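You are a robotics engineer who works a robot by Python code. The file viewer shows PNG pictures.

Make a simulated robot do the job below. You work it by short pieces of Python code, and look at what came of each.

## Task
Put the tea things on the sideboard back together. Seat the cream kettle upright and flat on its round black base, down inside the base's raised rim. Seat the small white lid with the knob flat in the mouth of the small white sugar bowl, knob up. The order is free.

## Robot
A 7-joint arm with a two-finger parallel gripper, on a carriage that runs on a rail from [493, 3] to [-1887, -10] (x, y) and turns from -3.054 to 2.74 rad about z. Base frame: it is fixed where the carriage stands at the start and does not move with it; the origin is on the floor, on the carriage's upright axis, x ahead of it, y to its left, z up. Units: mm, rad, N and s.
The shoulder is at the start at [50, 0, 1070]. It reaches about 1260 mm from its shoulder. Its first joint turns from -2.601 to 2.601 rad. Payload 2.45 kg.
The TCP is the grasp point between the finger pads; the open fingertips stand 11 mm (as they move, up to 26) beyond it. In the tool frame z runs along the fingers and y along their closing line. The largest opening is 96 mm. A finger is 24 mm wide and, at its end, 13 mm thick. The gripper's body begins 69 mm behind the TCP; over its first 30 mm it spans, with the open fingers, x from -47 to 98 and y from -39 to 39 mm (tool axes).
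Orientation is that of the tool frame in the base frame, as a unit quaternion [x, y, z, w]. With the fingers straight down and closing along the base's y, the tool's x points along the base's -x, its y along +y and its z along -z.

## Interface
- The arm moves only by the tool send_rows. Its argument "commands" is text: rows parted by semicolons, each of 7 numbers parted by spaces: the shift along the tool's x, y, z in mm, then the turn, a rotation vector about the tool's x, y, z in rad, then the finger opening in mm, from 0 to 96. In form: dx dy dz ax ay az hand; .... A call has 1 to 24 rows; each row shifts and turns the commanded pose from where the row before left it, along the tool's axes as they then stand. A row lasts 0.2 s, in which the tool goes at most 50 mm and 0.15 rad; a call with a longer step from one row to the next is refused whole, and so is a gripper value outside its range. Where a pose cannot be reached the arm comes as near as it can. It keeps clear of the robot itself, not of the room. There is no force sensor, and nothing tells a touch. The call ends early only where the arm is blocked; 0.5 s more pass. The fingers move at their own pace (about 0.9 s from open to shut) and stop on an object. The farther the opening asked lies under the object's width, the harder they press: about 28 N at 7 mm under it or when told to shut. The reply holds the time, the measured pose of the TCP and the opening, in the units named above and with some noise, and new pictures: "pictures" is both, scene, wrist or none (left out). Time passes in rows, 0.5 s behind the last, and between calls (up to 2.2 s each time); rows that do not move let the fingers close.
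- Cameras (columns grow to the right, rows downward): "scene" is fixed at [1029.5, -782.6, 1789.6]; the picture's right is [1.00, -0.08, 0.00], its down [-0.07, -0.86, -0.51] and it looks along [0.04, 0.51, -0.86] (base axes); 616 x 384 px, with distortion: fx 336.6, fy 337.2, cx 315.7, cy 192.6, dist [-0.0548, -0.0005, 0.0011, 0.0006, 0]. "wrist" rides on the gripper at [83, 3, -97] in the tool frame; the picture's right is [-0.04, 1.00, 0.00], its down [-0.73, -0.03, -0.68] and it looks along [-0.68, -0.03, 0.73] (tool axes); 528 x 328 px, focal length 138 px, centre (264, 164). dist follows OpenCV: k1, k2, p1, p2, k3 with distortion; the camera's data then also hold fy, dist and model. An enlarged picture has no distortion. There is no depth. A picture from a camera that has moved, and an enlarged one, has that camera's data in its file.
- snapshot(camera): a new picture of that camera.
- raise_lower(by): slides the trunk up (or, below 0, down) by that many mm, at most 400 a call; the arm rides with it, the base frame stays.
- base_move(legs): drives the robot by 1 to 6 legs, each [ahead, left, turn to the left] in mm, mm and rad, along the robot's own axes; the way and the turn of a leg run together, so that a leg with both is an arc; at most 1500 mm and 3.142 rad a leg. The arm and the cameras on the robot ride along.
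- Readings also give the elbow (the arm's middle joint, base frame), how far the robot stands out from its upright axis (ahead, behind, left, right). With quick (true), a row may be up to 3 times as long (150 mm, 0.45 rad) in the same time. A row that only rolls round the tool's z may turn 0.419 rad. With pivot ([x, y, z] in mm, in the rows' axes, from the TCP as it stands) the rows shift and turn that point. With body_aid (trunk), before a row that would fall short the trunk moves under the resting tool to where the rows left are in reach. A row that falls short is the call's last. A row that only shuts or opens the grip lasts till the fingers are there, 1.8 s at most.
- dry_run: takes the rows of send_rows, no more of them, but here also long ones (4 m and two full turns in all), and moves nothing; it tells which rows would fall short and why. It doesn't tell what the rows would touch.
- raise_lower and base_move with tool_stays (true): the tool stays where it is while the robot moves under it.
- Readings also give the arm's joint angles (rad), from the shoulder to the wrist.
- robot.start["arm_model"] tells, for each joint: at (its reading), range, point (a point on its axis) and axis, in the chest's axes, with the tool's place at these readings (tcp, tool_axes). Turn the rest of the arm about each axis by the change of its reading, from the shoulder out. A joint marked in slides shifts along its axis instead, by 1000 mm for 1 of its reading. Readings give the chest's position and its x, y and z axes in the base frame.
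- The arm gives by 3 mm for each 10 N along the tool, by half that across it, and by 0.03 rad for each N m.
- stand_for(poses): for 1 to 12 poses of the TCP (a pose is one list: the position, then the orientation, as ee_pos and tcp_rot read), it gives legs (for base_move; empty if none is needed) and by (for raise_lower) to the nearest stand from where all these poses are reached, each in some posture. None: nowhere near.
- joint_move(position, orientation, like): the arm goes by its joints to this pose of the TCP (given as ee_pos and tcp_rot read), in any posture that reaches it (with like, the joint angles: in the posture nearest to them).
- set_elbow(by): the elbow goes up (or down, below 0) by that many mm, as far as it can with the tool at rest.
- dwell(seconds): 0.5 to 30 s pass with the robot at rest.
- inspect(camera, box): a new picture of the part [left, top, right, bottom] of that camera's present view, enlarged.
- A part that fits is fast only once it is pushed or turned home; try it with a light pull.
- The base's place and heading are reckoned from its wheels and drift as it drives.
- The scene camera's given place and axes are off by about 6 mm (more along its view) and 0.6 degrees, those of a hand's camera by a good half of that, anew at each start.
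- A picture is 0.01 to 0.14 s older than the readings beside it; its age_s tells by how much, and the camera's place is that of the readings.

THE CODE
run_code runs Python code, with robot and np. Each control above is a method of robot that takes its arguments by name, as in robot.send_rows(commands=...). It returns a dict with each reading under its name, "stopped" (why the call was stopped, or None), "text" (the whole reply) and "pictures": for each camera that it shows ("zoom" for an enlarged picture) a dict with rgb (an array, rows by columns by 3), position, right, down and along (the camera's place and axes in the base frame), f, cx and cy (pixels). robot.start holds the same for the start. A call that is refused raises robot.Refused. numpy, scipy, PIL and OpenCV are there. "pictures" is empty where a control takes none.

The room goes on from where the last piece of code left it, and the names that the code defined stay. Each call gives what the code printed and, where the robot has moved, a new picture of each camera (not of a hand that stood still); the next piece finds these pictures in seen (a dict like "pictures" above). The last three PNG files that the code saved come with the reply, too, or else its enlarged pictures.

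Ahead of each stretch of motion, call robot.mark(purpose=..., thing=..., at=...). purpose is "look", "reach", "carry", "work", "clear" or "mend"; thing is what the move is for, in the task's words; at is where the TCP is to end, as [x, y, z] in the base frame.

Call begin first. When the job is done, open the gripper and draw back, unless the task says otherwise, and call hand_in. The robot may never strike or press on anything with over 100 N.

Request:
begin()

```text
The code runs in /workdir/runs/start0.
time_s: 0.0
ee_pos: [843.4, 352.1, 1139.1]
tcp_rot: [0.0, 1.0, 0.0, 0.0]
opening: 95.8
joint angles: [-0.417, 1.888, 0.227, 0.227, 0.0, -1.888, 0.417]
elbow: [755.2, 313.5, 1323.4]
trunk travel left (down, up): [-575.0, 135.0]
robot x, y, heading: [1.4, -1.4, 0.004]
stands out: [892.0, 2097.0, 421.0, 218.0]
chest position: [-0.1, -0.3, 1070.5]
chest axes: [[1.0, 0.0, 0.0], [0.0, 1.0, 0.0], [0.0, 0.0, 1.0]]
at 0 s; pictures: scene, wrist
```

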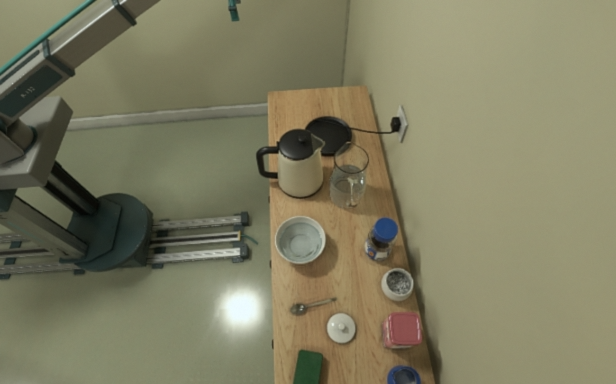

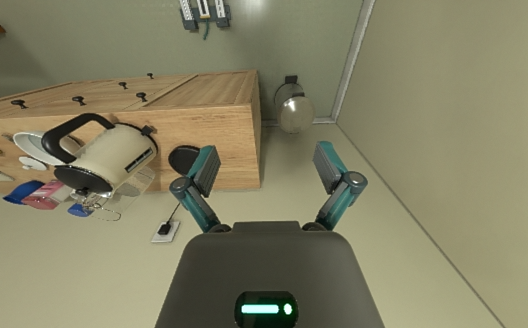

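```python
import json
print(robot.start.keys())
for k,v in robot.start.items():
    if k not in ('pictures',): print(k, v)
for k,v in robot.start['pictures'].items():
    print(k, {a:b for a,b in v.items() if a!='rgb'})
from PIL import Image
Z={}
def zoom(cam, box, name):
    r=robot.inspect(camera=cam, box=box)
    p=r['pictures']['zoom']
    Z[name]=p
    Image.fromarray(p['rgb']).save(name+'.png')
    print(name, p['rgb'].shape, {a:b for a,b in p.items() if a!='rgb'})
    return p
zoom('scene',[240,100,390,220],'k1')
zoom('scene',[310,250,440,360],'l1')
zoom('scene',[230,70,470,384],'all')
```

```text
dict_keys(['stopped', 'text', 'time_s', 'ee_pos', 'tcp_rot', 'opening', 'joint angles', 'elbow', 'trunk travel left (down, up)', 'robot x, y, heading', 'stands out', 'chest position', 'chest axes', 'pictures', 'arm_model'])
stopped None
text time_s: 0.0
ee_pos: [843.4, 352.1, 1139.1]
tcp_rot: [0.0, 1.0, 0.0, 0.0]
opening: 95.8
joint angles: [-0.417, 1.888, 0.227, 0.227, 0.0, -1.888, 0.417]
elbow: [755.2, 313.5, 1323.4]
trunk travel left (down, up): [-575.0, 135.0]
robot x, y, heading: [1.4, -1.4, 0.004]
stands out: [892.0, 2097.0, 421.0, 218.0]
chest position: [-0.1, -0.3, 1070.5]
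chest axes: [[1.0, 0.0, 0.0], [0.0, 1.0, 0.0], [0.0, 0.0, 1.0]]
time_s 0.0
ee_pos [843.4, 352.1, 1139.1]
tcp_rot [0.0, 1.0, 0.0, 0.0]
opening 95.8
joint angles [-0.417, 1.888, 0.227, 0.227, 0.0, -1.888, 0.417]
elbow [755.2, 313.5, 1323.4]
trunk travel left (down, up) [-575.0, 135.0]
robot x, y, heading [1.4, -1.4, 0.004]
stands out [892.0, 2097.0, 421.0, 218.0]
chest position [-0.1, -0.3, 1070.5]
chest axes [[1.0, 0.0, 0.0], [0.0, 1.0, 0.0], [0.0, 0.0, 1.0]]
arm_model {'at': [-0.41748, 1.88914, 0.22654, 0.22654, -0.00017, -1.88932, 0.41748], 'range': [[-2.56563, 2.56563], [0.66323, 2.40855], [0.0, 0.29671], [0.0, 0.29671], [-2.86234, 2.86234], [-2.00713, 2.00713], [-3.00197, 3.00197]], 'point': [[50.0, 0.0, -130.0], [50.0, 0.0, 0.0], [541.9, 218.2, 177.4], [756.0, 313.2, 254.6], [756.0, 313.2, 254.6], [842.8, 351.7, 285.9], [842.8, 351.7, 220.9]], 'axis': [[0.0, 0.0, -1.0], [0.4055, -0.9141, 0.0], [0.8682, 0.3851, 0.313], [0.8682, 0.3851, 0.313], [0.8682, 0.3851, 0.313], [0.4055, -0.9141, 0.0001], [0.0, -0.0001, -1.0]], 'slides': [False, False, True, True, False, False, False], 'tcp': [842.8, 351.7, 69.3], 'tool_axes': [[-1.0, 0.0, 0.0], [0.0, 1.0, -0.0001], [0.0, -0.0001, -1.0]]}
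scene {'position': array([1029.5, -782.6, 1789.6]), 'right': array([ 0.9971, -0.0764,  0.    ]), 'down': array([-0.0657, -0.8575, -0.5103]), 'along': array([ 0.039 ,  0.5088, -0.86  ]), 'f': 336.6, 'cx': 315.7, 'cy': 192.6, 'fy': 337.2, 'dist': array([-0.0548, -0.0005,  0.0011,  0.0006,  0.    ]), 'model': 'radial', 'age_s': 0.098}
wrist {'position': array([ 760.8,  355.2, 1237.5]), 'right': array([ 4.060e-02,  9.992e-01, -4.000e-04]), 'down': array([ 0.7338, -0.0294,  0.6788]), 'along': array([ 0.6782, -0.0278, -0.7344]), 'f': 138.2, 'cx': 264.0, 'cy': 164.0, 'age_s': 0.017}
k1 (385, 616, 3) {'position': array([1029.5, -782.6, 1789.6]), 'right': array([ 0.9971, -0.0764,  0.    ]), 'down': array([-0.0657, -0.8575, -0.5103]), 'along': array([ 0.039 ,  0.5088, -0.86  ]), 'f': 1074.0, 'cx': 310.2, 'cy': 297.4, 'age_s': 0.098}
l1 (385, 616, 3) {'position': array([1029.5, -782.6, 1789.6]), 'right': array([ 0.9971, -0.0764,  0.    ]), 'down': array([-0.0657, -0.8575, -0.5103]), 'along': array([ 0.039 ,  0.5088, -0.86  ]), 'f': 1146.3, 'cx': 101.8, 'cy': -195.6, 'age_s': 0.098}
all (385, 616, 3) {'position': array([1029.5, -782.6, 1789.6]), 'right': array([ 0.9971, -0.0764,  0.    ]), 'down': array([-0.0657, -0.8575, -0.5103]), 'along': array([ 0.039 ,  0.5088, -0.86  ]), 'f': 403.0, 'cx': 265.2, 'cy': 149.6, 'age_s': 0.098}
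at 0 s; pictures: k1.png, l1.png, all.png
```

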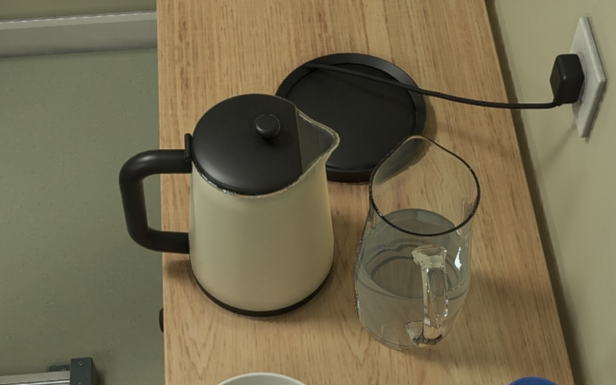

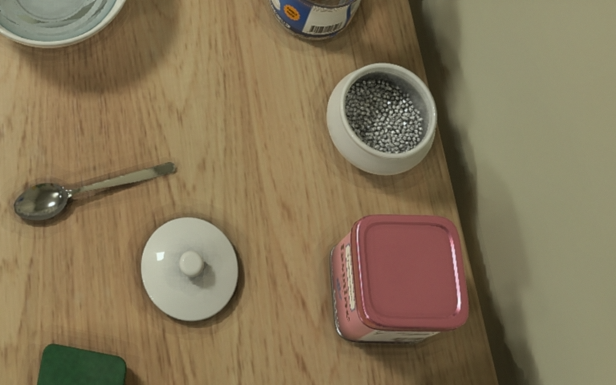

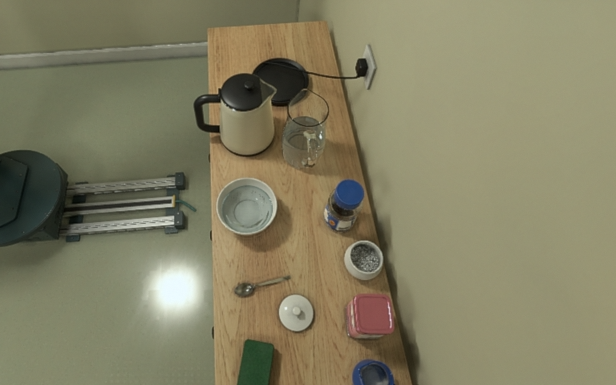

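```python
zoom('scene',[295,100,400,165],'b1')
zoom('wrist',[130,120,230,250],'w1')
zoom('wrist',[20,100,190,230],'w2')
```

```text
b1 (385, 616, 3) {'position': array([1029.5, -782.6, 1789.6]), 'right': array([ 0.9971, -0.0764,  0.    ]), 'down': array([-0.0657, -0.8575, -0.5103]), 'along': array([ 0.039 ,  0.5088, -0.86  ]), 'f': 1959.5, 'cx': 121.1, 'cy': 544.1, 'age_s': 0.098}
w1 (328, 528, 3) {'position': array([ 760.8,  355.2, 1237.5]), 'right': array([ 4.060e-02,  9.992e-01, -4.000e-04]), 'down': array([ 0.7338, -0.0294,  0.6788]), 'along': array([ 0.6782, -0.0278, -0.7344]), 'f': 348.6, 'cx': 475.9, 'cy': 111.0, 'age_s': 0.017}
w2 (328, 528, 3) {'position': array([ 760.8,  355.2, 1237.5]), 'right': array([ 4.060e-02,  9.992e-01, -4.000e-04]), 'down': array([ 0.7338, -0.0294,  0.6788]), 'along': array([ 0.6782, -0.0278, -0.7344]), 'f': 348.6, 'cx': 665.2, 'cy': 161.5, 'age_s': 0.017}
at 0 s; pictures: b1.png, w1.png, w2.png
```

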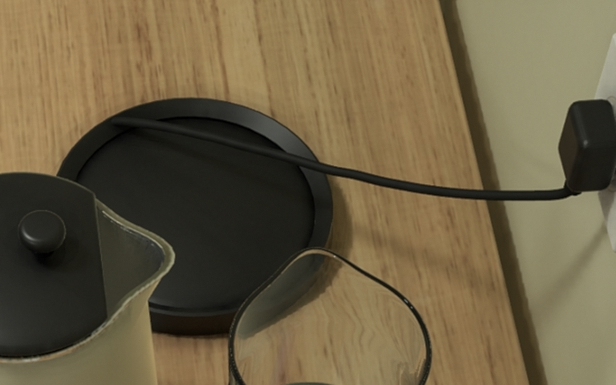

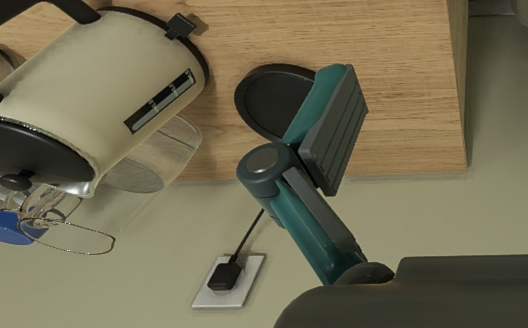

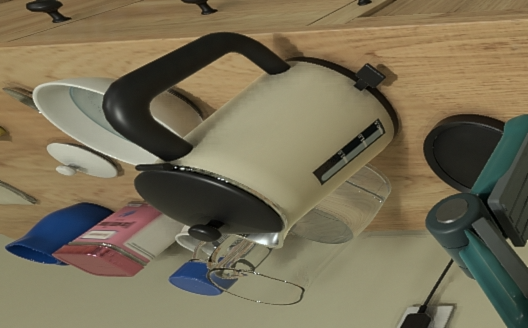

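```python
import cv2
def ray(p,u,v):
    if 'dist' in p and p.get('dist') is not None:
        K=np.array([[p['f'],0,p['cx']],[0,p.get('fy',p['f']),p['cy']],[0,0,1]])
        x,y=cv2.undistortPoints(np.array([[[u,v]]],float),K,np.array(p['dist']))[0,0]
    else:
        x=(u-p['cx'])/p['f']; y=(v-p['cy'])/p.get('fy',p['f'])
    d=p['along']+x*p['right']+y*p['down']
    return np.array(p['position'],float), d/np.linalg.norm(d)
def onz(p,u,v,z):
    o,d=ray(p,u,v); return o+d*(z-o[2])/d[2]
def proj(p,P):
    P=np.atleast_2d(P)-p['position']
    x=P@p['right']/(P@p['along']); y=P@p['down']/(P@p['along'])
    if p.get('dist') is not None:
        k1,k2,p1,p2,k3=p['dist']; r2=x*x+y*y; rad=1+k1*r2+k2*r2**2+k3*r2**3
        x,y=x*rad+2*p1*x*y+p2*(r2+2*x*x), y*rad+p1*(r2+2*y*y)+2*p2*x*y
    return np.stack([p['cx']+p['f']*x,p['cy']+p.get('fy',p['f'])*y],1)
def tri(*obs):
    A=np.zeros((3,3));b=np.zeros(3);R=[]
    for p,u,v in obs:
        o,d=ray(p,u,v);M=np.eye(3)-np.outer(d,d);A+=M;b+=M@o;R.append((o,M))
    X=np.linalg.solve(A,b)
    return X.round(1),[round(float(np.linalg.norm(M@(X-o))),1) for o,M in R]
np.set_printoptions(suppress=True,precision=3)
S0=robot.start['pictures']['scene'];W0=robot.start['pictures']['wrist']
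print('corner front', tri((S0,267.5,91.5),(W0,252,103)))
print('corner back', tri((S0,366,86),(W0,261,187)))
print('kettle knob', tri((Z['k1'],267,124),(Z['w2'],205,233)))
print('plug', tri((Z['b1'],590,145),(Z['w1'],224,276)))
print('cord at plug', tri((Z['b1'],572,192),(Z['w1'],234,259)))
print('lid knob', tri((Z['l1'],191,263),(Z['w2'],66,170)))
print('spout', tri((Z['k1'],338,137),(Z['w2'],279,248)))
zoom('wrist',[40,105,120,175],'w3')
zoom('wrist',[110,110,200,180],'w4')
zoom('scene',[250,120,340,200],'k2')
```

```text
corner front (array([910. , 312. , 797.6]), [0.0, 0.0])
corner back (array([1329.1,  316.4,  795.3]), [0.4, 0.4])
kettle knob (array([1040.9, -137.9, 1020.4]), [2.2, 2.2])
plug (array([1334.8,  -85.8,  998.7]), [1.0, 1.0])
cord at plug (array([1333.9,  -86.8,  967.1]), [5.1, 5.1])
lid knob (array([1113.8, -637.6,  829.7]), [3.0, 3.0])
spout (array([1107.9, -135.8,  993.8]), [3.0, 3.0])
w3 (328, 528, 3) {'position': array([ 760.8,  355.2, 1237.5]), 'right': array([ 0.041,  0.999, -0.   ]), 'down': array([ 0.734, -0.029,  0.679]), 'along': array([ 0.678, -0.028, -0.734]), 'f': 647.4, 'cx': 1126.2, 'cy': 276.5, 'age_s': 0.017}
w4 (328, 528, 3) {'position': array([ 760.8,  355.2, 1237.5]), 'right': array([ 0.041,  0.999, -0.   ]), 'down': array([ 0.734, -0.029,  0.679]), 'along': array([ 0.678, -0.028, -0.734]), 'f': 647.4, 'cx': 774.7, 'cy': 253.0, 'age_s': 0.017}
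k2 (385, 616, 3) {'position': array([1029.5, -782.6, 1789.6]), 'right': array([ 0.997, -0.076,  0.   ]), 'down': array([-0.066, -0.858, -0.51 ]), 'along': array([ 0.039,  0.509, -0.86 ]), 'f': 1614.0, 'cx': 407.9, 'cy': 349.3, 'age_s': 0.098}
at 0 s; pictures: w3.png, w4.png, k2.png
```

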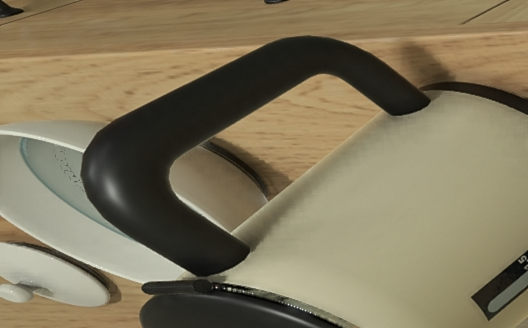

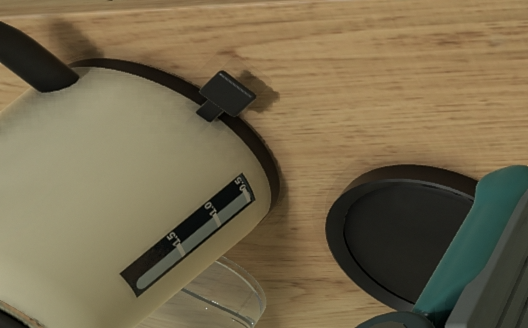

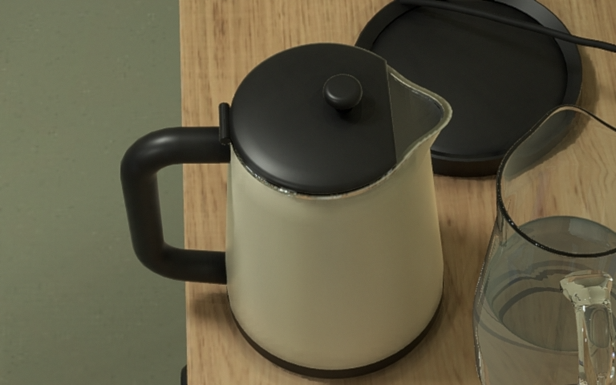

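```python
from scipy.optimize import least_squares
def circ_fit(obs,x0,fix=None):
    # obs: list of (p,[(u,v)..]); horizontal circle cx,cy,z,r
    def res(x):
        cx,cy,z,r=x if fix is None else (x[0],x[1],fix,x[2])
        out=[]
        for p,pts in obs:
            t=np.linspace(0,2*np.pi,2881)
            C=proj(p,np.stack([cx+r*np.cos(t),cy+r*np.sin(t),z+0*t],1))
            for u,v in pts:
                Q=onz(p,u,v,z); s=np.sign(np.hypot(Q[0]-cx,Q[1]-cy)-r)
                out.append(s*np.min(np.hypot(C[:,0]-u,C[:,1]-v)))
        return out
    s=least_squares(res,x0,diff_step=1e-4,x_scale=1.0)
    return s.x.round(1),np.round(s.fun,1)
b1=Z['b1']
print('base outer top',circ_fit([(b1,[(57,172),(80,138),(120,110),(185,98),(250,109),(300,138),(325,175),(333,215)])],[1130,20,80],fix=815))
print('base inner',circ_fit([(Z['w4'],[(345,235),(352,210),(380,189),(420,184),(460,195),(360,270),(400,300)]),(b1,[(75,178),(100,145),(190,117),(250,130),(295,165),(314,215),(305,245)])],[1130,20,808,70]))
for u,v in [(115,120),(200,135),(300,162),(400,185),(500,195),(560,194)]:
    o,d=ray(b1,u,v)
    o2,d1=ray(Z['w1'],234,259);_,d2=ray(Z['w1'],262,210)
    n=np.cross(d1,d2); t=(o2-o)@n/(d@n)
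    print((u,v),(o+t*d).round(), onz(b1,u,v,815).round())
l1=Z['l1']
print('lid',circ_fit([(l1,[(141,268),(190,217),(238,268),(190,321),(155,232),(225,232),(156,305),(224,305)])],[1110,-630,40],fix=805))
print('kettle bottom',circ_fit([(Z['k2'],[(240,337),(280,368),(330,379),(380,370),(420,342),(440,310)]),(Z['w4'],[(90,59),(140,65),(190,86),(250,128),(275,165),(277,195)])],[1030,-140,797,75]))
print('kettle top',circ_fit([(Z['k2'],[(232,140),(245,165),(280,190),(320,196),(360,190),(390,168),(240,85),(270,55),(320,43)]),(Z['w2'],[(140,170),(180,163),(220,174),(260,196),(283,220)])],[1030,-140,990,60]))
zoom('scene',[370,260,425,310],'s1')
zoom('scene',[315,305,370,350],'l2')
```

```text
base outer top (array([1138.3,   45.9,   91.1]), array([-0.5, -0.1,  1.4, -0.4, -0.7,  0.4, -0.7,  0.6]))
base inner (array([1138.7,   41.6,  817.5,   77.2]), array([-1.4, -4.2, -1.7,  1.2,  0.7,  2.5,  3.2,  3. ,  2. , -1.7, -2.3,
       -2.3,  1.5,  1.3]))
(115, 120) [1094.  116.  820.] [1095.  121.  815.]
(200, 135) [1146.   74.  847.] [1150.  103.  815.]
(300, 162) [1202.   28.  869.] [1213.   75.  815.]
(400, 185) [1255.  -16.  892.] [1275.   50.  815.]
(500, 195) [1303.  -55.  925.] [1338.   37.  815.]
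(560, 194) [1329.  -77.  949.] [1377.   35.  815.]
lid (array([1111.6, -638. ,   39.2]), array([ 0.1, -0.3, -0.3,  0.7, -0.8,  1.5,  0.4, -1.2]))
kettle bottom (array([1027.8, -140.2,  806.2,   79.9]), array([ 4.2,  2.8,  1.5,  0.2, -2.3, -3.1, -5.6, -2.9, -1.9,  2.2,  3.1,
        1.6]))
kettle top (array([1026.1, -138.4,  993.4,   60. ]), array([-0.7,  1.1,  2.9,  1.6,  1.9, -3.3, -0.3,  2.6,  0.9, -4.9, -0.1,
        0.2, -1.3, -0.7]))
s1 (385, 616, 3) {'position': array([1029.5, -782.6, 1789.6]), 'right': array([ 0.997, -0.076,  0.   ]), 'down': array([-0.066, -0.858, -0.51 ]), 'along': array([ 0.039,  0.509, -0.86 ]), 'f': 2538.4, 'cx': -314.3, 'cy': -508.6, 'age_s': 0.098}
l2 (385, 616, 3) {'position': array([1029.5, -782.6, 1789.6]), 'right': array([ 0.997, -0.076,  0.   ]), 'down': array([-0.066, -0.858, -0.51 ]), 'along': array([ 0.039,  0.509, -0.86 ]), 'f': 2801.7, 'cx': 82.3, 'cy': -938.9, 'age_s': 0.098}
at 0 s; pictures: s1.png, l2.png
```

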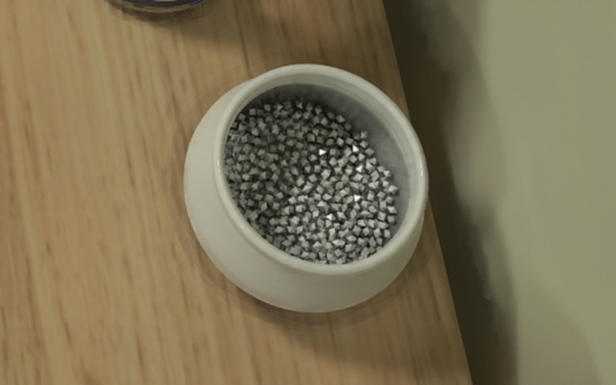

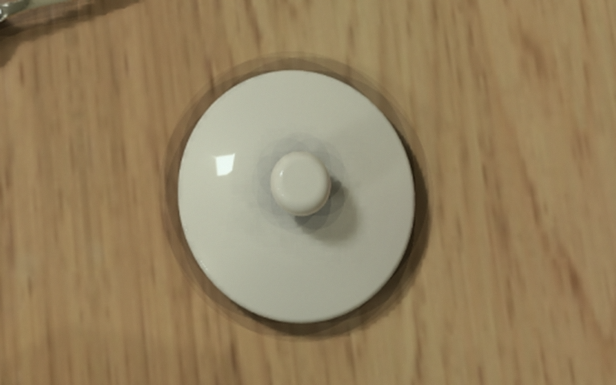

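```python
from scipy.spatial.transform import Rotation as Rot
def onplane(p,u,v,P0,n):
    o,d=ray(p,u,v); n=np.array(n,float); return o+d*((np.array(P0)-o)@n)/(d@n)
zoom('scene',[252,138,292,186],'h1')
zoom('wrist',[290,130,380,210],'f1')
k2=Z['k2'];w3=Z['w3']
for nm,a,b in [('top attach',(228,145),(222,255)),('top corner',(148,158),(125,170)),('bot corner',(155,255),(315,55)),('bot attach',(226,268),(410,100))]:
    print(nm,tri((k2,*a),(w3,*b)), onplane(k2,*a,[0,-143,0],[0,1,0]).round(), onplane(w3,*b,[0,-143,0],[0,1,0]).round())
print('switch', onz(Z['w4'],228,92,825), onz(Z['w4'],228,92,835))
print('jug spout',tri((Z['k1'],415,137),(Z['w2'],303,295)))
print('jug', circ_fit([(Z['k1'],[(370,190),(385,220),(425,235),(465,222),(480,192),(465,162)]),(Z['w2'],[(210,275),(230,293),(260,302),(240,270)])],[1170,-200,1000,50]))
```

```text
h1 (385, 616, 3) {'position': array([1029.5, -782.6, 1789.6]), 'right': array([ 0.997, -0.076,  0.   ]), 'down': array([-0.066, -0.858, -0.51 ]), 'along': array([ 0.039,  0.509, -0.86 ]), 'f': 2691.1, 'cx': 658.5, 'cy': 437.8, 'age_s': 0.098}
f1 (328, 528, 3) {'position': array([ 760.8,  355.2, 1237.5]), 'right': array([ 0.041,  0.999, -0.   ]), 'down': array([ 0.734, -0.029,  0.679]), 'along': array([ 0.678, -0.028, -0.734]), 'f': 566.5, 'cx': -27.1, 'cy': 139.4, 'age_s': 0.017}
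top attach (array([ 966.2, -140. ,  974.2]), [2.3, 2.3]) [ 964. -143.  977.] [ 970. -143.  973.]
top corner (array([ 915.2, -142.8,  969.2]), [2.6, 2.6]) [ 913. -143.  968.] [ 918. -143.  969.]
bot corner (array([ 905.2, -142.2,  859.5]), [2.9, 2.9]) [ 902. -143.  859.] [ 908. -143.  858.]
bot attach (array([ 950.2, -139.7,  833.4]), [1.1, 1.1]) [ 950. -143.  838.] [ 953. -143.  831.]
switch [971.616 -39.663 825.   ] [966.505 -30.091 835.   ]
jug spout (array([1181.9, -151. , 1012.1]), [8.8, 8.8])
jug (array([1177.1, -214.4, 1006.9,   49.1]), array([ 0.9,  1.4,  0.6, -0.3, -0. , -0.2, -4.1,  1.7,  2.2, -2.7]))
at 0 s; pictures: h1.png, f1.png
```

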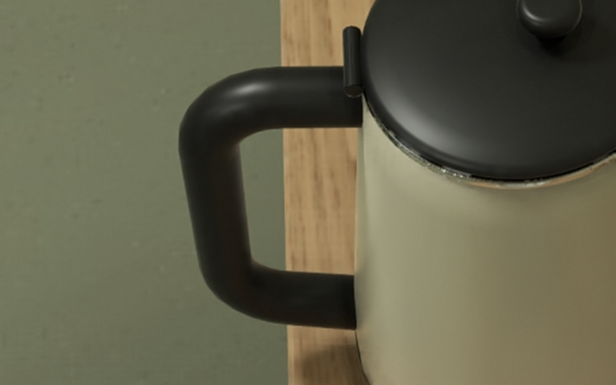

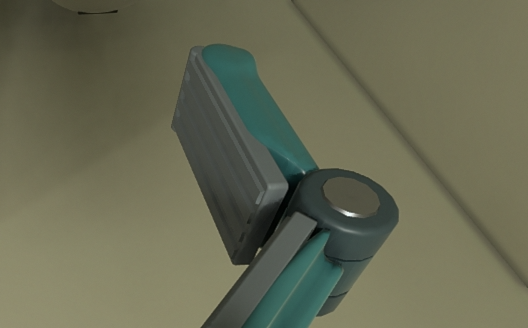

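```python
f1=Z['f1'];h1=Z['h1']
P0=np.array(robot.start['ee_pos']);R0=Rot.from_quat(robot.start['tcp_rot'])
for uv in [(192,48),(171,127),(232,262),(266,190)]:
    print(uv, R0.inv().apply(onplane(f1,*uv,P0+[0,48,0],[0,1,0])-P0).round(1))
for uv in [(340,97),(270,97),(235,108),(212,140),(214,200),(224,260),(250,290),(300,297),(350,301),(180,150),(240,150),(200,260),(250,250),(352,60)]:
    print(uv,onplane(h1,*uv,[0,-142,0],[0,1,0]).round(1))
s1=Z['s1']
for z in (850,860,870,880):
    print(z,circ_fit([(s1,[(214,165),(230,103),(270,71),(310,64),(370,83),(415,135),(428,185),(412,240),(370,270),(325,276),(270,257),(228,215)])],[1270,-520,40],fix=z)[0])
```

```text
(192, 48) [11.5 48.   5.9]
(171, 127) [-11.6  48.    6. ]
(232, 262) [ -8.3  48.  -36. ]
(266, 190) [ 12.   48.  -36.2]
(340, 97) [ 957.2 -142.   976.2]
(270, 97) [ 931.  -142.   978.8]
(235, 108) [ 917.1 -142.   973.4]
(212, 140) [ 905.6 -142.   954.5]
(214, 200) [ 900.9 -142.   915.5]
(224, 260) [ 899.1 -142.   873.5]
(250, 290) [ 906.7 -142.   850.4]
(300, 297) [ 926.8 -142.   842.9]
(350, 301) [ 947.3 -142.   837.4]
(180, 150) [ 892.6 -142.   949.4]
(240, 150) [ 915.4 -142.   947.1]
(200, 260) [ 889.4 -142.   874.6]
(250, 250) [ 910.5 -142.   879.5]
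(352, 60) [ 963.9 -142.   997.9]
850 [1284.9 -536.4   39.6]
860 [1282.1 -539.    39.2]
870 [1279.4 -541.6   38.8]
880 [1276.7 -544.3   38.4]
at 0 s; pictures: none, as the robot has not moved
```

```python
def ori(lean,yaw=0.0):
    # fingers down, closing along y, fingertips leaned forward (+x) by lean; then yawed about z
    return Rot.from_rotvec([0,0,yaw])*Rot.from_rotvec([0,-lean,0])*Rot.from_quat([0,1,0,0])
Rk=ori(np.radians(15),0.03)
print(Rk.as_matrix().round(3))
poses=[[901,-142,932],[1012,42,990],[1012,42,940],[1112,-638,835],[1280,-541,900],[1280,-541,960]]
r=robot.stand_for(poses=[list(p)+list(Rk.as_quat()) for p in poses]);print(r['text'])
print('back edge',onz(s1,383,5,797),onz(s1,470,380,797),onz(b1,440,5,797),onz(b1,530,380,797))
print('front edge',onz(Z['k1'],157,5,797),onz(Z['k1'],168,380,797),onz(S0,275,380,797))
w2=Z['w2']
print('jar top',tri((S0,385.5,229),(w2,200,280)))
print('tin top',tri((l1,408,271),(w2,100,262)))
zoom('wrist',[20,165,110,225],'w5')
zoom('scene',[340,205,440,300],'s2')
```

```text
[[-0.965 -0.03   0.259]
 [-0.029  1.     0.008]
 [-0.259  0.    -0.966]]
legs: [[444.6, 2.4, 0.0]]
by: -200.0
back edge [1338.24 -458.71  797.  ] [1339.214 -605.785  797.   ] [1332.063  227.486  797.   ] [1336.259  -96.787  797.   ]
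front edge [912.019 254.169 797.   ] [ 921.248 -282.61   797.   ] [ 924.898 -753.566  797.   ]
jar top (array([1249.8, -416.1,  954. ]), [2.1, 2.1])
tin top (array([1264.2, -665.6,  905.2]), [4.1, 4.1])
w5 (328, 528, 3) {'position': array([ 760.8,  355.2, 1237.5]), 'right': array([ 0.041,  0.999, -0.   ]), 'down': array([ 0.734, -0.029,  0.679]), 'along': array([ 0.678, -0.028, -0.734]), 'f': 755.3, 'cx': 1351.9, 'cy': -5.5, 'age_s': 0.017}
s2 (385, 616, 3) {'position': array([1029.5, -782.6, 1789.6]), 'right': array([ 0.997, -0.076,  0.   ]), 'down': array([-0.066, -0.858, -0.51 ]), 'along': array([ 0.039,  0.509, -0.86 ]), 'f': 1349.3, 'cx': 6.9, 'cy': -49.8, 'age_s': 0.098}
at 0 s; pictures: scene, wrist, w5.png, s2.png
```

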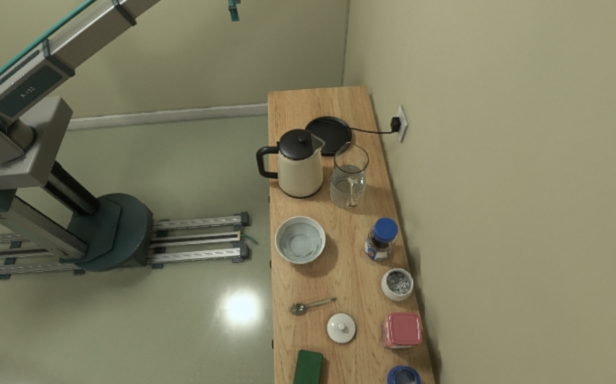

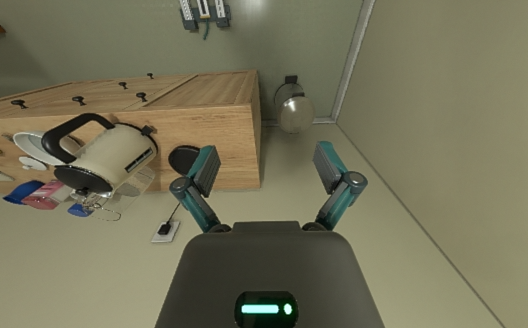

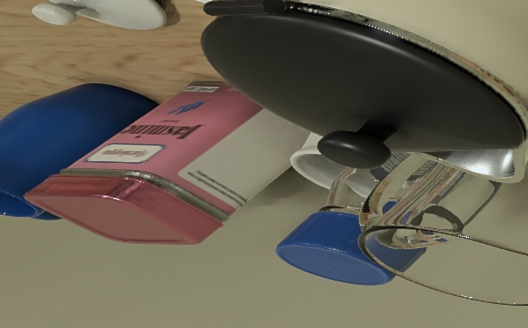

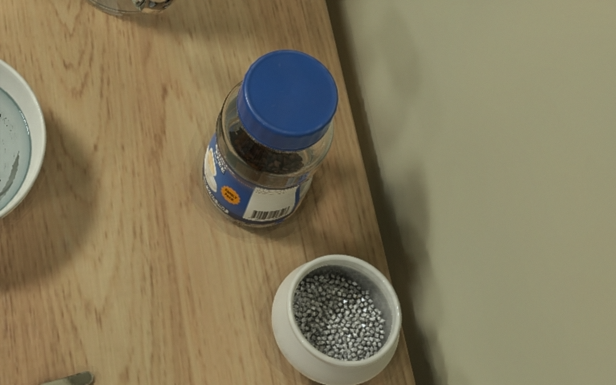

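```python
from scipy.spatial.transform import Slerp
from scipy.interpolate import PchipInterpolator, CubicSpline
CMD={'p':np.array(robot.start['ee_pos'],float),'R':Rot.from_quat(robot.start['tcp_rot']),'g':96.0}
def rows_for(seq):
    p,R=CMD['p'].copy(),CMD['R'];out=[]
    for q,Q,g in seq:
        d=R.inv().apply(np.array(q)-p);a=(R.inv()*Q).as_rotvec()
        out.append(' '.join(f'{x:.3f}' for x in d)+' '+' '.join(f'{x:.5f}' for x in a)+f' {g:.1f}')
        p,R=np.array(q,float),Q
    return '; '.join(out)
def path(wps,n,R=None,g=None,ease=True):
    P=np.array([CMD['p']]+[np.array(w,float) for w in wps])
    s=np.r_[0,np.cumsum(np.linalg.norm(np.diff(P,axis=0),axis=1)+1e-6)];s/=s[-1]
    f=PchipInterpolator(s,P,axis=0)
    R=CMD['R'] if R is None else R; g=CMD['g'] if g is None else g
    sl=Slerp([0,1],Rot.concatenate([CMD['R'],R]))
    t=np.arange(1,n+1)/n
    u=(0.35*t+0.65*(1-np.cos(np.pi*t))/2) if ease else t
    u=np.clip(u,0,1)
    return [(f(x),sl(x),g) for x in u]
LOG=[]
def send(seq,pictures='both',dry=False):
    txt=rows_for(seq)
    if dry:
        r=robot.dry_run(commands=txt);print(r['text']);return r
    r=robot.send_rows(commands=txt,pictures=pictures)
    CMD['p'],CMD['R'],CMD['g']=np.array(seq[-1][0],float),seq[-1][1],seq[-1][2]
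    e=(Rot.from_quat(r['tcp_rot'])*CMD['R'].inv()).as_rotvec()
    print('stopped',r['stopped'],'t',r['time_s'],'pos',r['ee_pos'],'err',(np.array(r['ee_pos'])-CMD['p']).round(1),'rot err',e.round(3),'open',r['opening'],'joints',r['joint angles'])
    LOG.append(r);return r
seq=path([[850,44,1095]],10,R=ori(np.radians(9),0.02))
send(seq,dry=True)
robot.mark(purpose='reach',thing='cream kettle',at=[901,-142,933])
r=send(seq)
W1=r['pictures']['wrist'];S1=r['pictures']['scene']
c=proj(W1,[1138,44,815])[0];print(c)
zoom('wrist',[int(c[0]-60),int(c[1]-35),int(c[0]+60),int(c[1]+40)],'wb')
c=proj(W1,[985,-140,900])[0];print(c)
zoom('wrist',[int(c[0]-90),int(c[1]-65),int(c[0]+90),int(c[1]+65)],'wk')
c=proj(S1,np.array(r['ee_pos']))[0]
zoom('scene',[int(c[0]-50),int(c[1]-40),int(c[0]+50),int(c[1]+24)],'sg1')
```

```text
every row is in reach
stopped None t 2.5 pos [845.8, 42.3, 1095.1] err [-4.2 -1.7  0.1] rot err [ 0.005  0.001 -0.004] open 95.8 joints [-0.054, 1.874, 0.171, 0.171, -0.002, -1.721, 0.035]
[264.943 152.445]
wb (328, 528, 3) {'position': array([ 749.6,   44.9, 1179.2]), 'right': array([0.02 , 1.   , 0.009]), 'down': array([ 0.621, -0.019,  0.784]), 'along': array([ 0.784, -0.01 , -0.621]), 'f': 604.3, 'cx': 264.0, 'cy': 205.5, 'age_s': 0.022}
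[193.85 137.42]
wk (328, 528, 3) {'position': array([ 749.6,   44.9, 1179.2]), 'right': array([0.02 , 1.   , 0.009]), 'down': array([ 0.621, -0.019,  0.784]), 'along': array([ 0.784, -0.01 , -0.621]), 'f': 348.6, 'cx': 443.1, 'cy': 232.1, 'age_s': 0.022}
sg1 (385, 616, 3) {'position': array([1029.5, -782.6, 1789.6]), 'right': array([ 0.997, -0.076,  0.   ]), 'down': array([-0.066, -0.858, -0.51 ]), 'along': array([ 0.039,  0.509, -0.86 ]), 'f': 1932.1, 'cx': 786.2, 'cy': 895.1, 'age_s': 0.071}
at 2 s; pictures: scene, wrist, wb.png, wk.png, sg1.png
```

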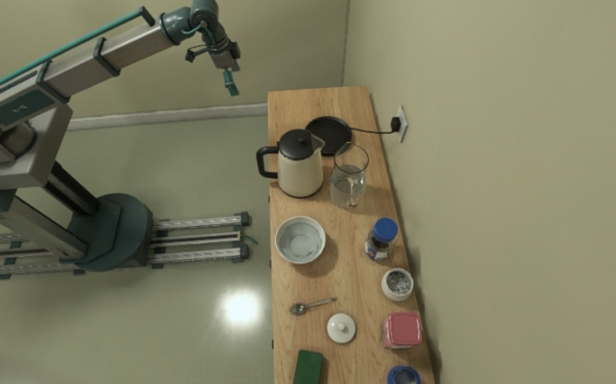

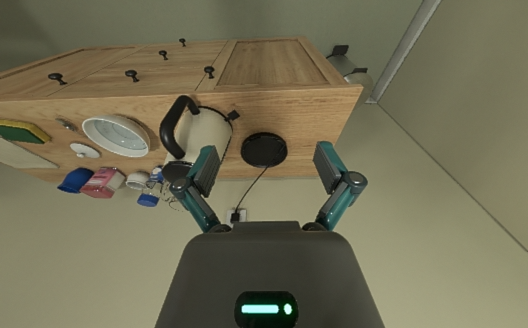

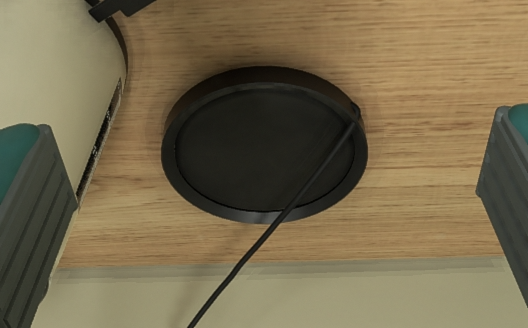

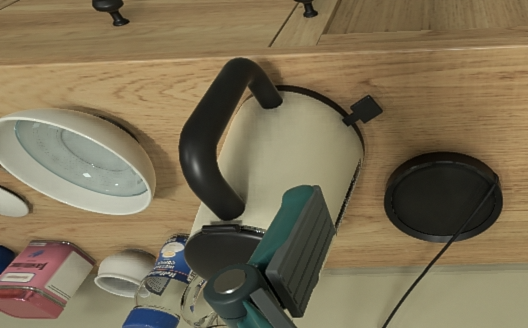

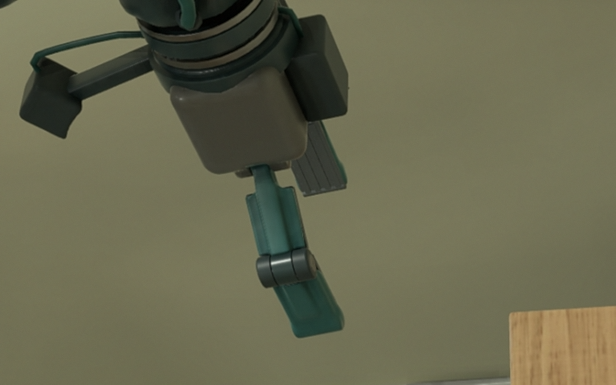

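```python
r=robot.snapshot(camera='wrist');print(r['text']);print(r['pictures']['wrist']['position'])
W1b=r['pictures']['wrist']
zoom('wrist',[236,128,292,172],'wb2')
zoom('wrist',[150,85,245,175],'wh2')
zoom('scene',[300,110,360,158],'b2')
```

```text
taken
[ 749.6   44.9 1179.2]
wb2 (328, 528, 3) {'position': array([ 749.6,   44.9, 1179.2]), 'right': array([0.02 , 1.   , 0.009]), 'down': array([ 0.621, -0.019,  0.784]), 'along': array([ 0.784, -0.01 , -0.621]), 'f': 1030.0, 'cx': 264.0, 'cy': 268.4, 'age_s': 0.022}
wh2 (328, 528, 3) {'position': array([ 749.6,   44.9, 1179.2]), 'right': array([0.02 , 1.   , 0.009]), 'down': array([ 0.621, -0.019,  0.784]), 'along': array([ 0.784, -0.01 , -0.621]), 'f': 503.6, 'cx': 506.4, 'cy': 287.9, 'age_s': 0.022}
b2 (385, 616, 3) {'position': array([1029.5, -782.6, 1789.6]), 'right': array([ 0.997, -0.076,  0.   ]), 'down': array([-0.066, -0.858, -0.51 ]), 'along': array([ 0.039,  0.509, -0.86 ]), 'f': 2681.0, 'cx': 193.3, 'cy': 660.3, 'age_s': 0.071}
at 2 s; pictures: wb2.png, wh2.png, b2.png
```

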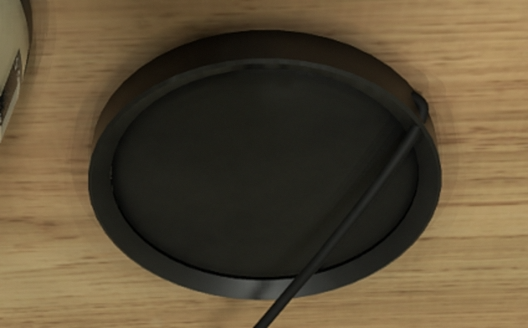

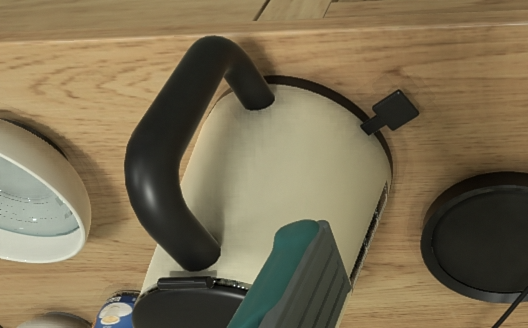

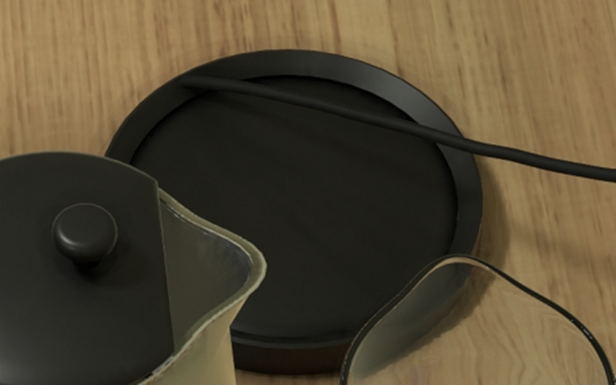

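```python
from scipy.ndimage import map_coordinates, gaussian_filter
from PIL import ImageDraw
def circle(c,t):
    return np.stack([c[0]+c[3]*np.cos(t),c[1]+c[3]*np.sin(t),c[2]+0*t],1)
def snap(p,pts,w=5,sign=0):
    # refine a polyline of rough picture points to the strongest edge across it
    g=gaussian_filter(p['rgb'].astype(float).mean(2),0.8);pts=np.array(pts,float)
    s=np.r_[0,np.cumsum(np.linalg.norm(np.diff(pts,axis=0),axis=1))]
    f=CubicSpline(s,pts,axis=0);out=[]
    for x in np.linspace(0,s[-1],max(4,int(s[-1]/14))):
        q=f(x);t=f(x,1);t/=np.linalg.norm(t);n=np.array([-t[1],t[0]])
        k=np.arange(-w,w+.01,.1)
        v=np.mean([map_coordinates(g,[q[1]+k*n[1]+j*t[1],q[0]+k*n[0]+j*t[0]],order=3,mode='nearest',prefilter=False) for j in(-2,-1,0,1,2)],0)
        d=np.gradient(v); d=np.abs(d) if sign==0 else d*sign
        out.append(q+n*k[np.argmax(d)]+0.5)
    return np.array(out)
def cres(p,pts,c):
    out=[]
    t=np.linspace(0,2*np.pi,721);C=proj(p,circle(c,t));ctr=C.mean(0)
    for q in pts:
        i=np.argmin(np.hypot(*(C[:-1]-q).T));T=C[i+1]-C[i-1 if i else -2];n=np.array([-T[1],T[0]]);n/=np.linalg.norm(n)
        if n@(C[i]-ctr)<0:n=-n
        out.append((q-C[i])@n)
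    return np.array(out)
def show(p,name,circles=(),pts=(),up=2,gamma=1.0):
    a=(255*(p['rgb']/255.)**gamma).astype('uint8')
    im=Image.fromarray(a).resize((a.shape[1]*up,a.shape[0]*up),Image.BICUBIC);d=ImageDraw.Draw(im)
    for c in circles:
        for q in proj(p,circle(c,np.linspace(0,2*np.pi,120)))*up: d.ellipse([q[0]-.8,q[1]-.8,q[0]+.8,q[1]+.8],fill=(255,0,0))
    for q in pts:
        q=np.array(q)*up;d.ellipse([q[0]-1.5,q[1]-1.5,q[0]+1.5,q[1]+1.5],fill=(0,255,255))
    im.save(name+'.png')
wb2,b2,wh2,w4=Z['wb2'],Z['b2'],Z['wh2'],Z['w4']
E={}
E['bt_w1']=snap(wb2,[(88,175),(97,218),(130,258),(180,285),(240,297)]).tolist()+snap(wb2,[(310,294),(360,279),(410,245),(437,200),(441,170)]).tolist()
E['bb_w1']=snap(wb2,[(120,88),(165,53),(215,35),(265,30),(320,36),(370,56),(400,78)])
E['bt_s']=snap(b2,[(108,150),(140,103),(200,66),(280,49),(350,58),(410,83),(455,122)])
E['bt_w0']=snap(w4,[(327,240),(340,272),(370,300),(400,314)])
E['bb_w0']=snap(w4,[(348,188),(380,170),(420,165),(470,175)])
def fb(x):
    return np.r_[cres(wb2,E['bt_w1'],[x[0],x[1],x[3],x[4]]),cres(wb2,E['bb_w1'],[x[0],x[1],x[2],x[5]]),cres(b2,E['bt_s'],[x[0]+x[6],x[1]+x[7],x[3],x[4]]),cres(w4,E['bt_w0'],[x[0],x[1],x[3],x[4]]),cres(w4,E['bb_w0'],[x[0],x[1],x[2],x[5]]),(x[2]-797)*10,(x[4]-x[5])*2,x[6]/5,x[7]/5]
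s=least_squares(fb,[1138,44,797,820,90,90,0,0],loss='soft_l1');print(s.x,np.round(s.fun,1));xb=s.x
show(wb2,'o1',[[xb[0],xb[1],xb[3],xb[4]],[xb[0],xb[1],xb[2],xb[5]]],list(E['bt_w1'])+list(E['bb_w1']),gamma=0.6)
E['kb_w1']=snap(wh2,[(270,75),(305,79),(340,94),(360,112)],w=3)
E['kb_w0']=snap(w4,[(90,59),(140,64),(195,86)],w=3).tolist()+snap(w4,[(250,126),(270,150),(278,175)],w=3).tolist()
E['kb_s']=snap(k2,[(240,337),(280,368),(330,379),(380,370),(420,342),(440,310)],w=4)
def fk(x):
    c=[x[0],x[1],799,x[2]]
    return np.r_[cres(wh2,E['kb_w1'],c),cres(w4,E['kb_w0'],c),cres(k2,E['kb_s'],[x[0]+xb[6],x[1]+xb[7],799,x[2]])]
s=least_squares(fk,[1027,-140,77],loss='soft_l1');print(s.x,np.round(s.fun,1));xk=s.x
show(k2,'o2',[[xk[0]+xb[6],xk[1]+xb[7],799,xk[2]]],E['kb_s'],gamma=0.7)
show(wh2,'o3',[[xk[0],xk[1],799,xk[2]]],E['kb_w1'],gamma=0.7)
```

```text
[1143.987   40.614  797.037  818.748   90.593   89.718   -5.519    2.17 ] [-0.1  0.1 -0.   0.   0.  -0.1 -0.2 -0.3 -0.3 -0.3 -0.2 -0.2 -0.2 -0.3
  0.  -0.2 -0.4 -0.4 -0.4 -0.3 -0.3 -0.1  0.   0.2  0.3  0.4  0.6  0.7
  0.4  0.3  0.3  0.1 -0.1 -0.  -0.1 -0.2 -0.2 -0.4 -0.2 -0.1 -0.4  0.1
 -0.2  0.2  0.5  0.1  0.5  0.9  0.8 -0.2  0.  -0.1 -0.2 -0.1 -0.  -0.1
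 -0.1  0.  -0.1 -0.   0.1 -0.   0.4  0.   0.1  0.3  0.1  0.2  0.1  0.1
  0.3  0.  -0.  -0.  -0.3 -0.5 -0.5  1.6  1.7  1.5  1.6  1.5  1.4 -0.4
  1.5  0.1 -0.8 -1.8 -2.  -2.5 -2.8 -2.8 -2.8  0.4  1.8 -1.1  0.4]
[1031.659 -141.083   78.077] [ 0.1  0.1  0.2  0.2  0.2  0.4  0.5 -1.8 -1.9 -2.  -1.9 -1.9 -1.2 -1.
  0.8  1.4  1.5  2.1  0.5  0.3  0.3  0.5  0.3  2.9  3.8  0.1  0.  -0.
 -0.1 -0.2  0.1 -0.3 -0.2 -3.5 -2.7]
at 2 s; pictures: o1.png, o2.png, o3.png
```

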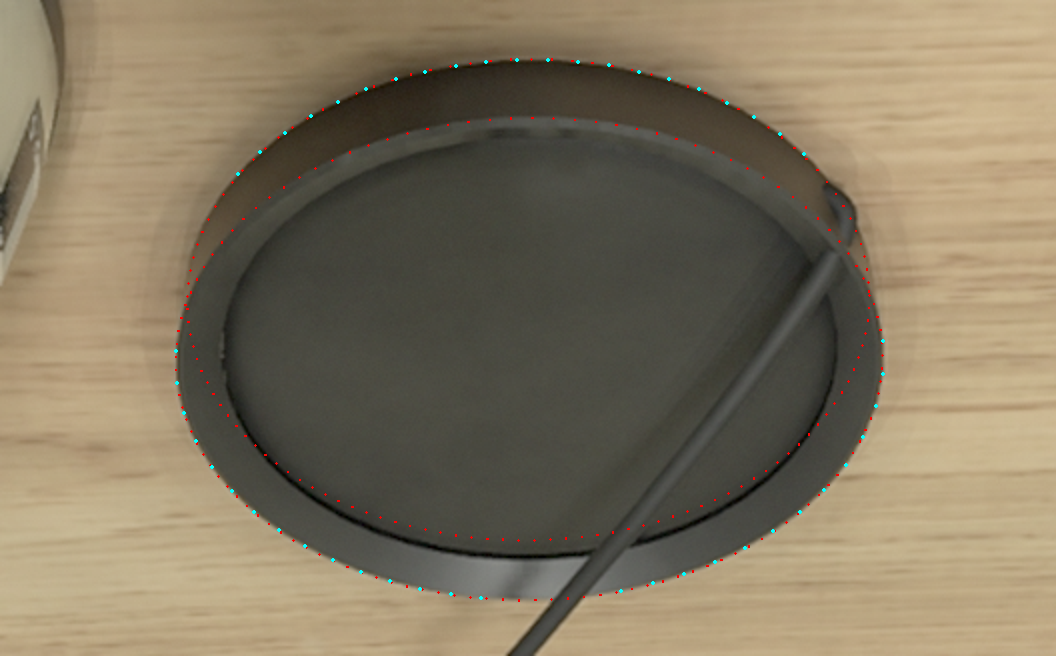

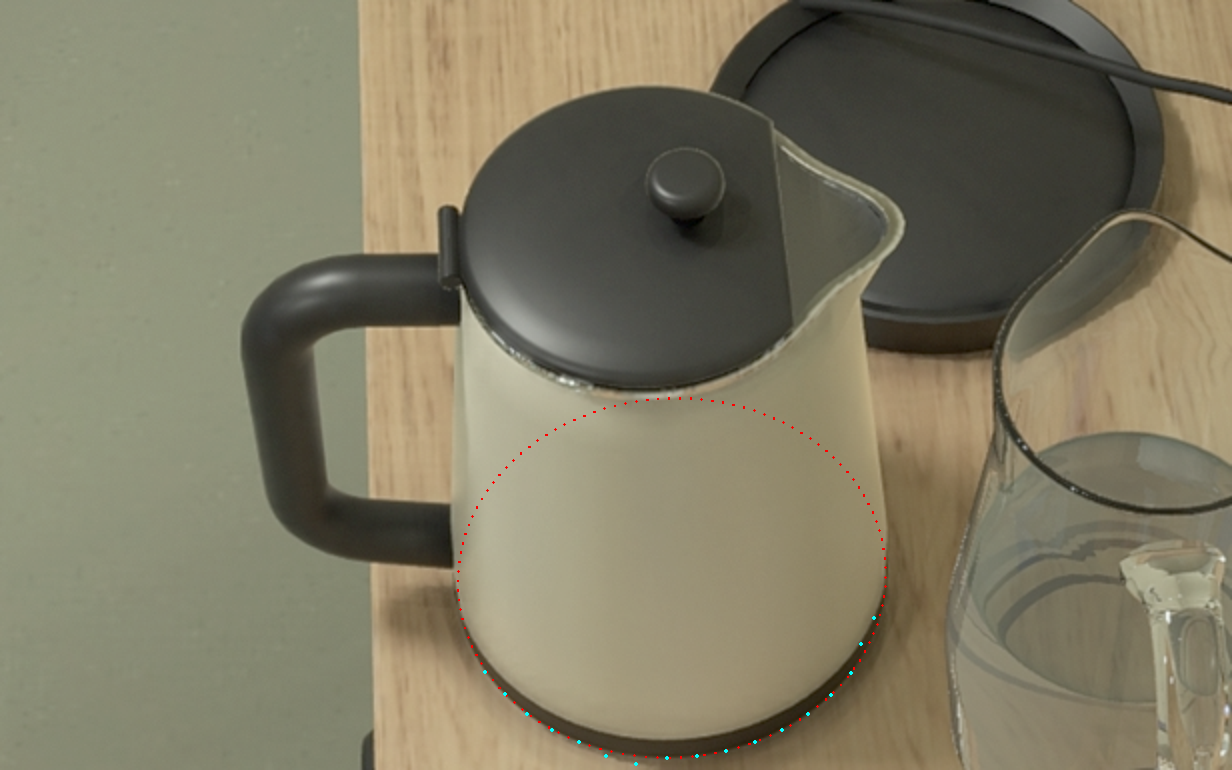

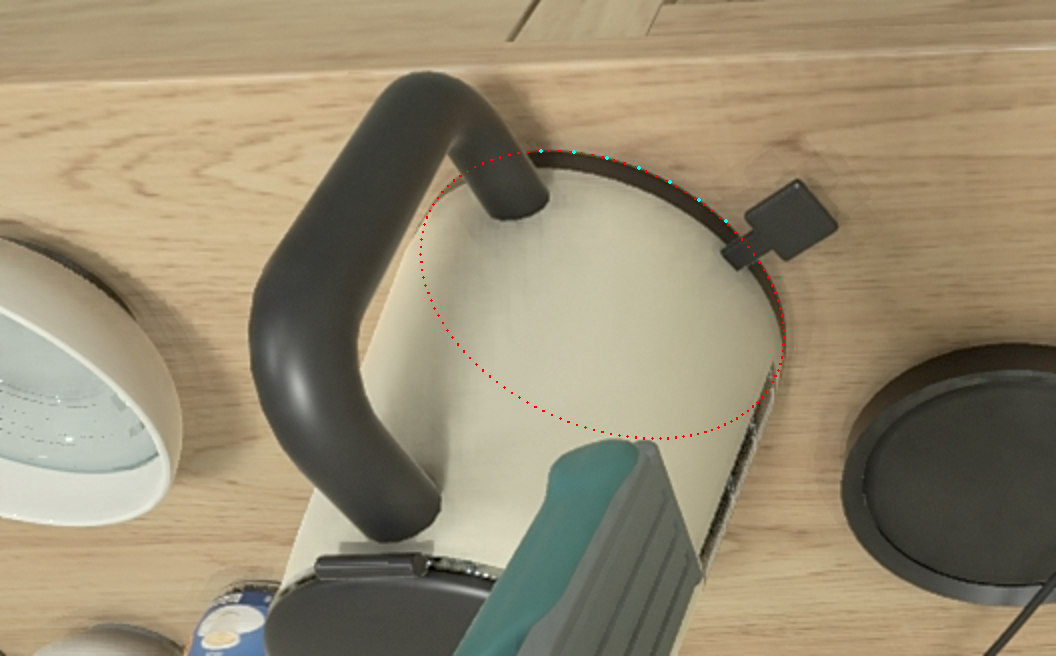

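```python
Rk=ori(np.radians(15),0.03);zt=Rk.apply([0,0,1])
G=np.array([908,-144,933.])
seq=path([[868,-70,1070],G-95*zt],8,R=Rk,g=62)
r=send(seq)
W2=r['pictures']['wrist'];S2=r['pictures']['scene']
c=proj(W2,[930,-143,910])[0];print(c)
zoom('wrist',[int(c[0]-90),int(c[1]-70),int(c[0]+90),int(c[1]+70)],'wh3')
c=proj(S2,np.array(r['ee_pos']))[0]
zoom('scene',[int(c[0]-55),int(c[1]-35),int(c[0]+75),int(c[1]+55)],'sg2')
```

```text
stopped None t 4.7 pos [882.9, -146.6, 1024.6] err [-0.5 -1.9 -0.2] rot err [ 0.002  0.001 -0.001] open 62.2 joints [0.188, 1.777, 0.175, 0.175, 0.058, -1.522, -0.211]
[264.682 117.52 ]
wh3 (328, 528, 3) {'position': array([ 776.5, -145. , 1098.2]), 'right': array([0.011, 1.   , 0.013]), 'down': array([ 0.533, -0.017,  0.846]), 'along': array([ 0.846, -0.002, -0.533]), 'f': 323.7, 'cx': 264.0, 'cy': 274.1, 'age_s': 0.037}
sg2 (385, 616, 3) {'position': array([1029.5, -782.6, 1789.6]), 'right': array([ 0.997, -0.076,  0.   ]), 'down': array([-0.066, -0.858, -0.51 ]), 'along': array([ 0.039,  0.509, -0.86 ]), 'f': 1423.1, 'cx': 555.1, 'cy': 366.1, 'age_s': 0.086}
at 5 s; pictures: scene, wrist, wh3.png, sg2.png
```

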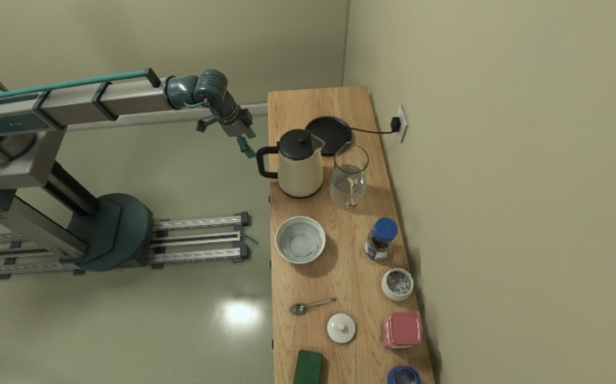

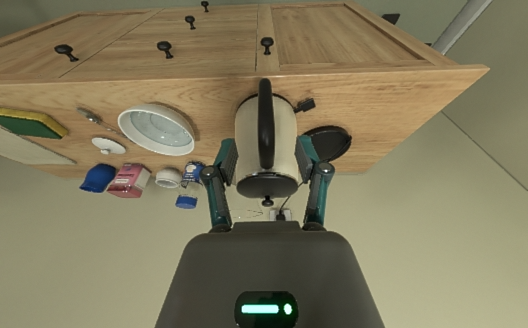

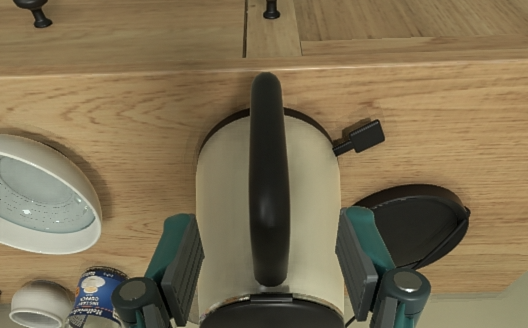

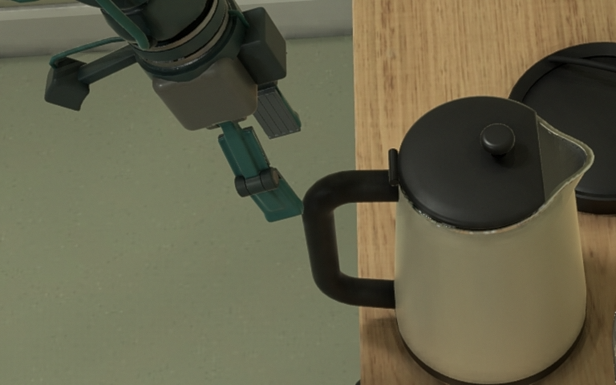

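```python
sg2,wh3=Z['sg2'],Z['wh3']
Pt=np.array(r['ee_pos']);Rt=Rot.from_quat(r['tcp_rot'])
# far pad tip corners, in tool frame
for uv in [(271,139),(300,130)]:
    print('far pad', Rt.inv().apply(onplane(sg2,*uv,Pt+Rt.apply([0,31.1,0]),Rt.apply([0,1,0]))-Pt).round(1))
for uv in [(193,214),(204,257),(341,209),(337,253)]:
    sgn=-1 if uv[0]<264 else 1
    print('wrist pad', Rt.inv().apply(onplane(wh3,*uv,Pt+Rt.apply([0,sgn*31.1,0]),Rt.apply([0,1,0]))-Pt).round(1))
# handle edges in wrist view
for uv,x in [((251,120),902),((285,120),902),((250,200),906),((290,200),906),((255,270),950),((287,270),950)]:
    print(uv,onplane(wh3,*uv,[x,0,0],[1,0,0]).round(1))
# bar centre line by planes through two edges in W1, crossed with y=-143
for a,b in [((132,140),(182,165)),((165,90),(205,115)),((186,55),(220,85))]:
    m=(np.array(a)+b)/2; print('bar W1',onplane(wh2,*m,[0,-143,0],[0,1,0]).round(1))
print('hinge',tri((wh3,271,298),(wh2,185,283),(w3,178,287)), tri((wh3,271,298),(wh2,185,283),(k2,225,123)))
zoom('scene',[230,120,290,175],'sg2b')
zoom('wrist',[215,125,315,185],'wh3b')
```

```text
far pad [ 8.7 31.1 19.3]
far pad [-13.9  31.1  18. ]
wrist pad [  4.1 -31.1  29.6]
wrist pad [-24.  -31.1  32.4]
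wrist pad [17.9 31.1  7.2]
wrist pad [-0.6 31.1  3.7]
(251, 120) [ 902.  -152.2  899.6]
(285, 120) [ 902.  -130.   900.3]
(250, 200) [ 906.  -152.4  968. ]
(290, 200) [ 906.  -130.3  968.6]
(255, 270) [ 950.  -151.1  985.7]
(287, 270) [ 950.  -130.7  986.1]
bar W1 [ 911.8 -143.   953.9]
bar W1 [ 908.7 -143.   911. ]
bar W1 [ 906.1 -143.   878.9]
hinge (array([ 970.2, -141.4,  996.3]), [0.9, 0.4, 0.8]) (array([ 965.9, -140.8,  997.8]), [0.3, 2.1, 1.9])
sg2b (385, 616, 3) {'position': array([1029.5, -782.6, 1789.6]), 'right': array([ 0.997, -0.076,  0.   ]), 'down': array([-0.066, -0.858, -0.51 ]), 'along': array([ 0.039,  0.509, -0.86 ]), 'f': 2335.4, 'cx': 696.7, 'cy': 506.7, 'age_s': 0.086}
wh3b (328, 528, 3) {'position': array([ 776.5, -145. , 1098.2]), 'right': array([0.011, 1.   , 0.013]), 'down': array([ 0.533, -0.017,  0.846]), 'along': array([ 0.846, -0.002, -0.533]), 'f': 729.5, 'cx': 258.7, 'cy': 211.5, 'age_s': 0.037}
at 5 s; pictures: sg2b.png, wh3b.png
```

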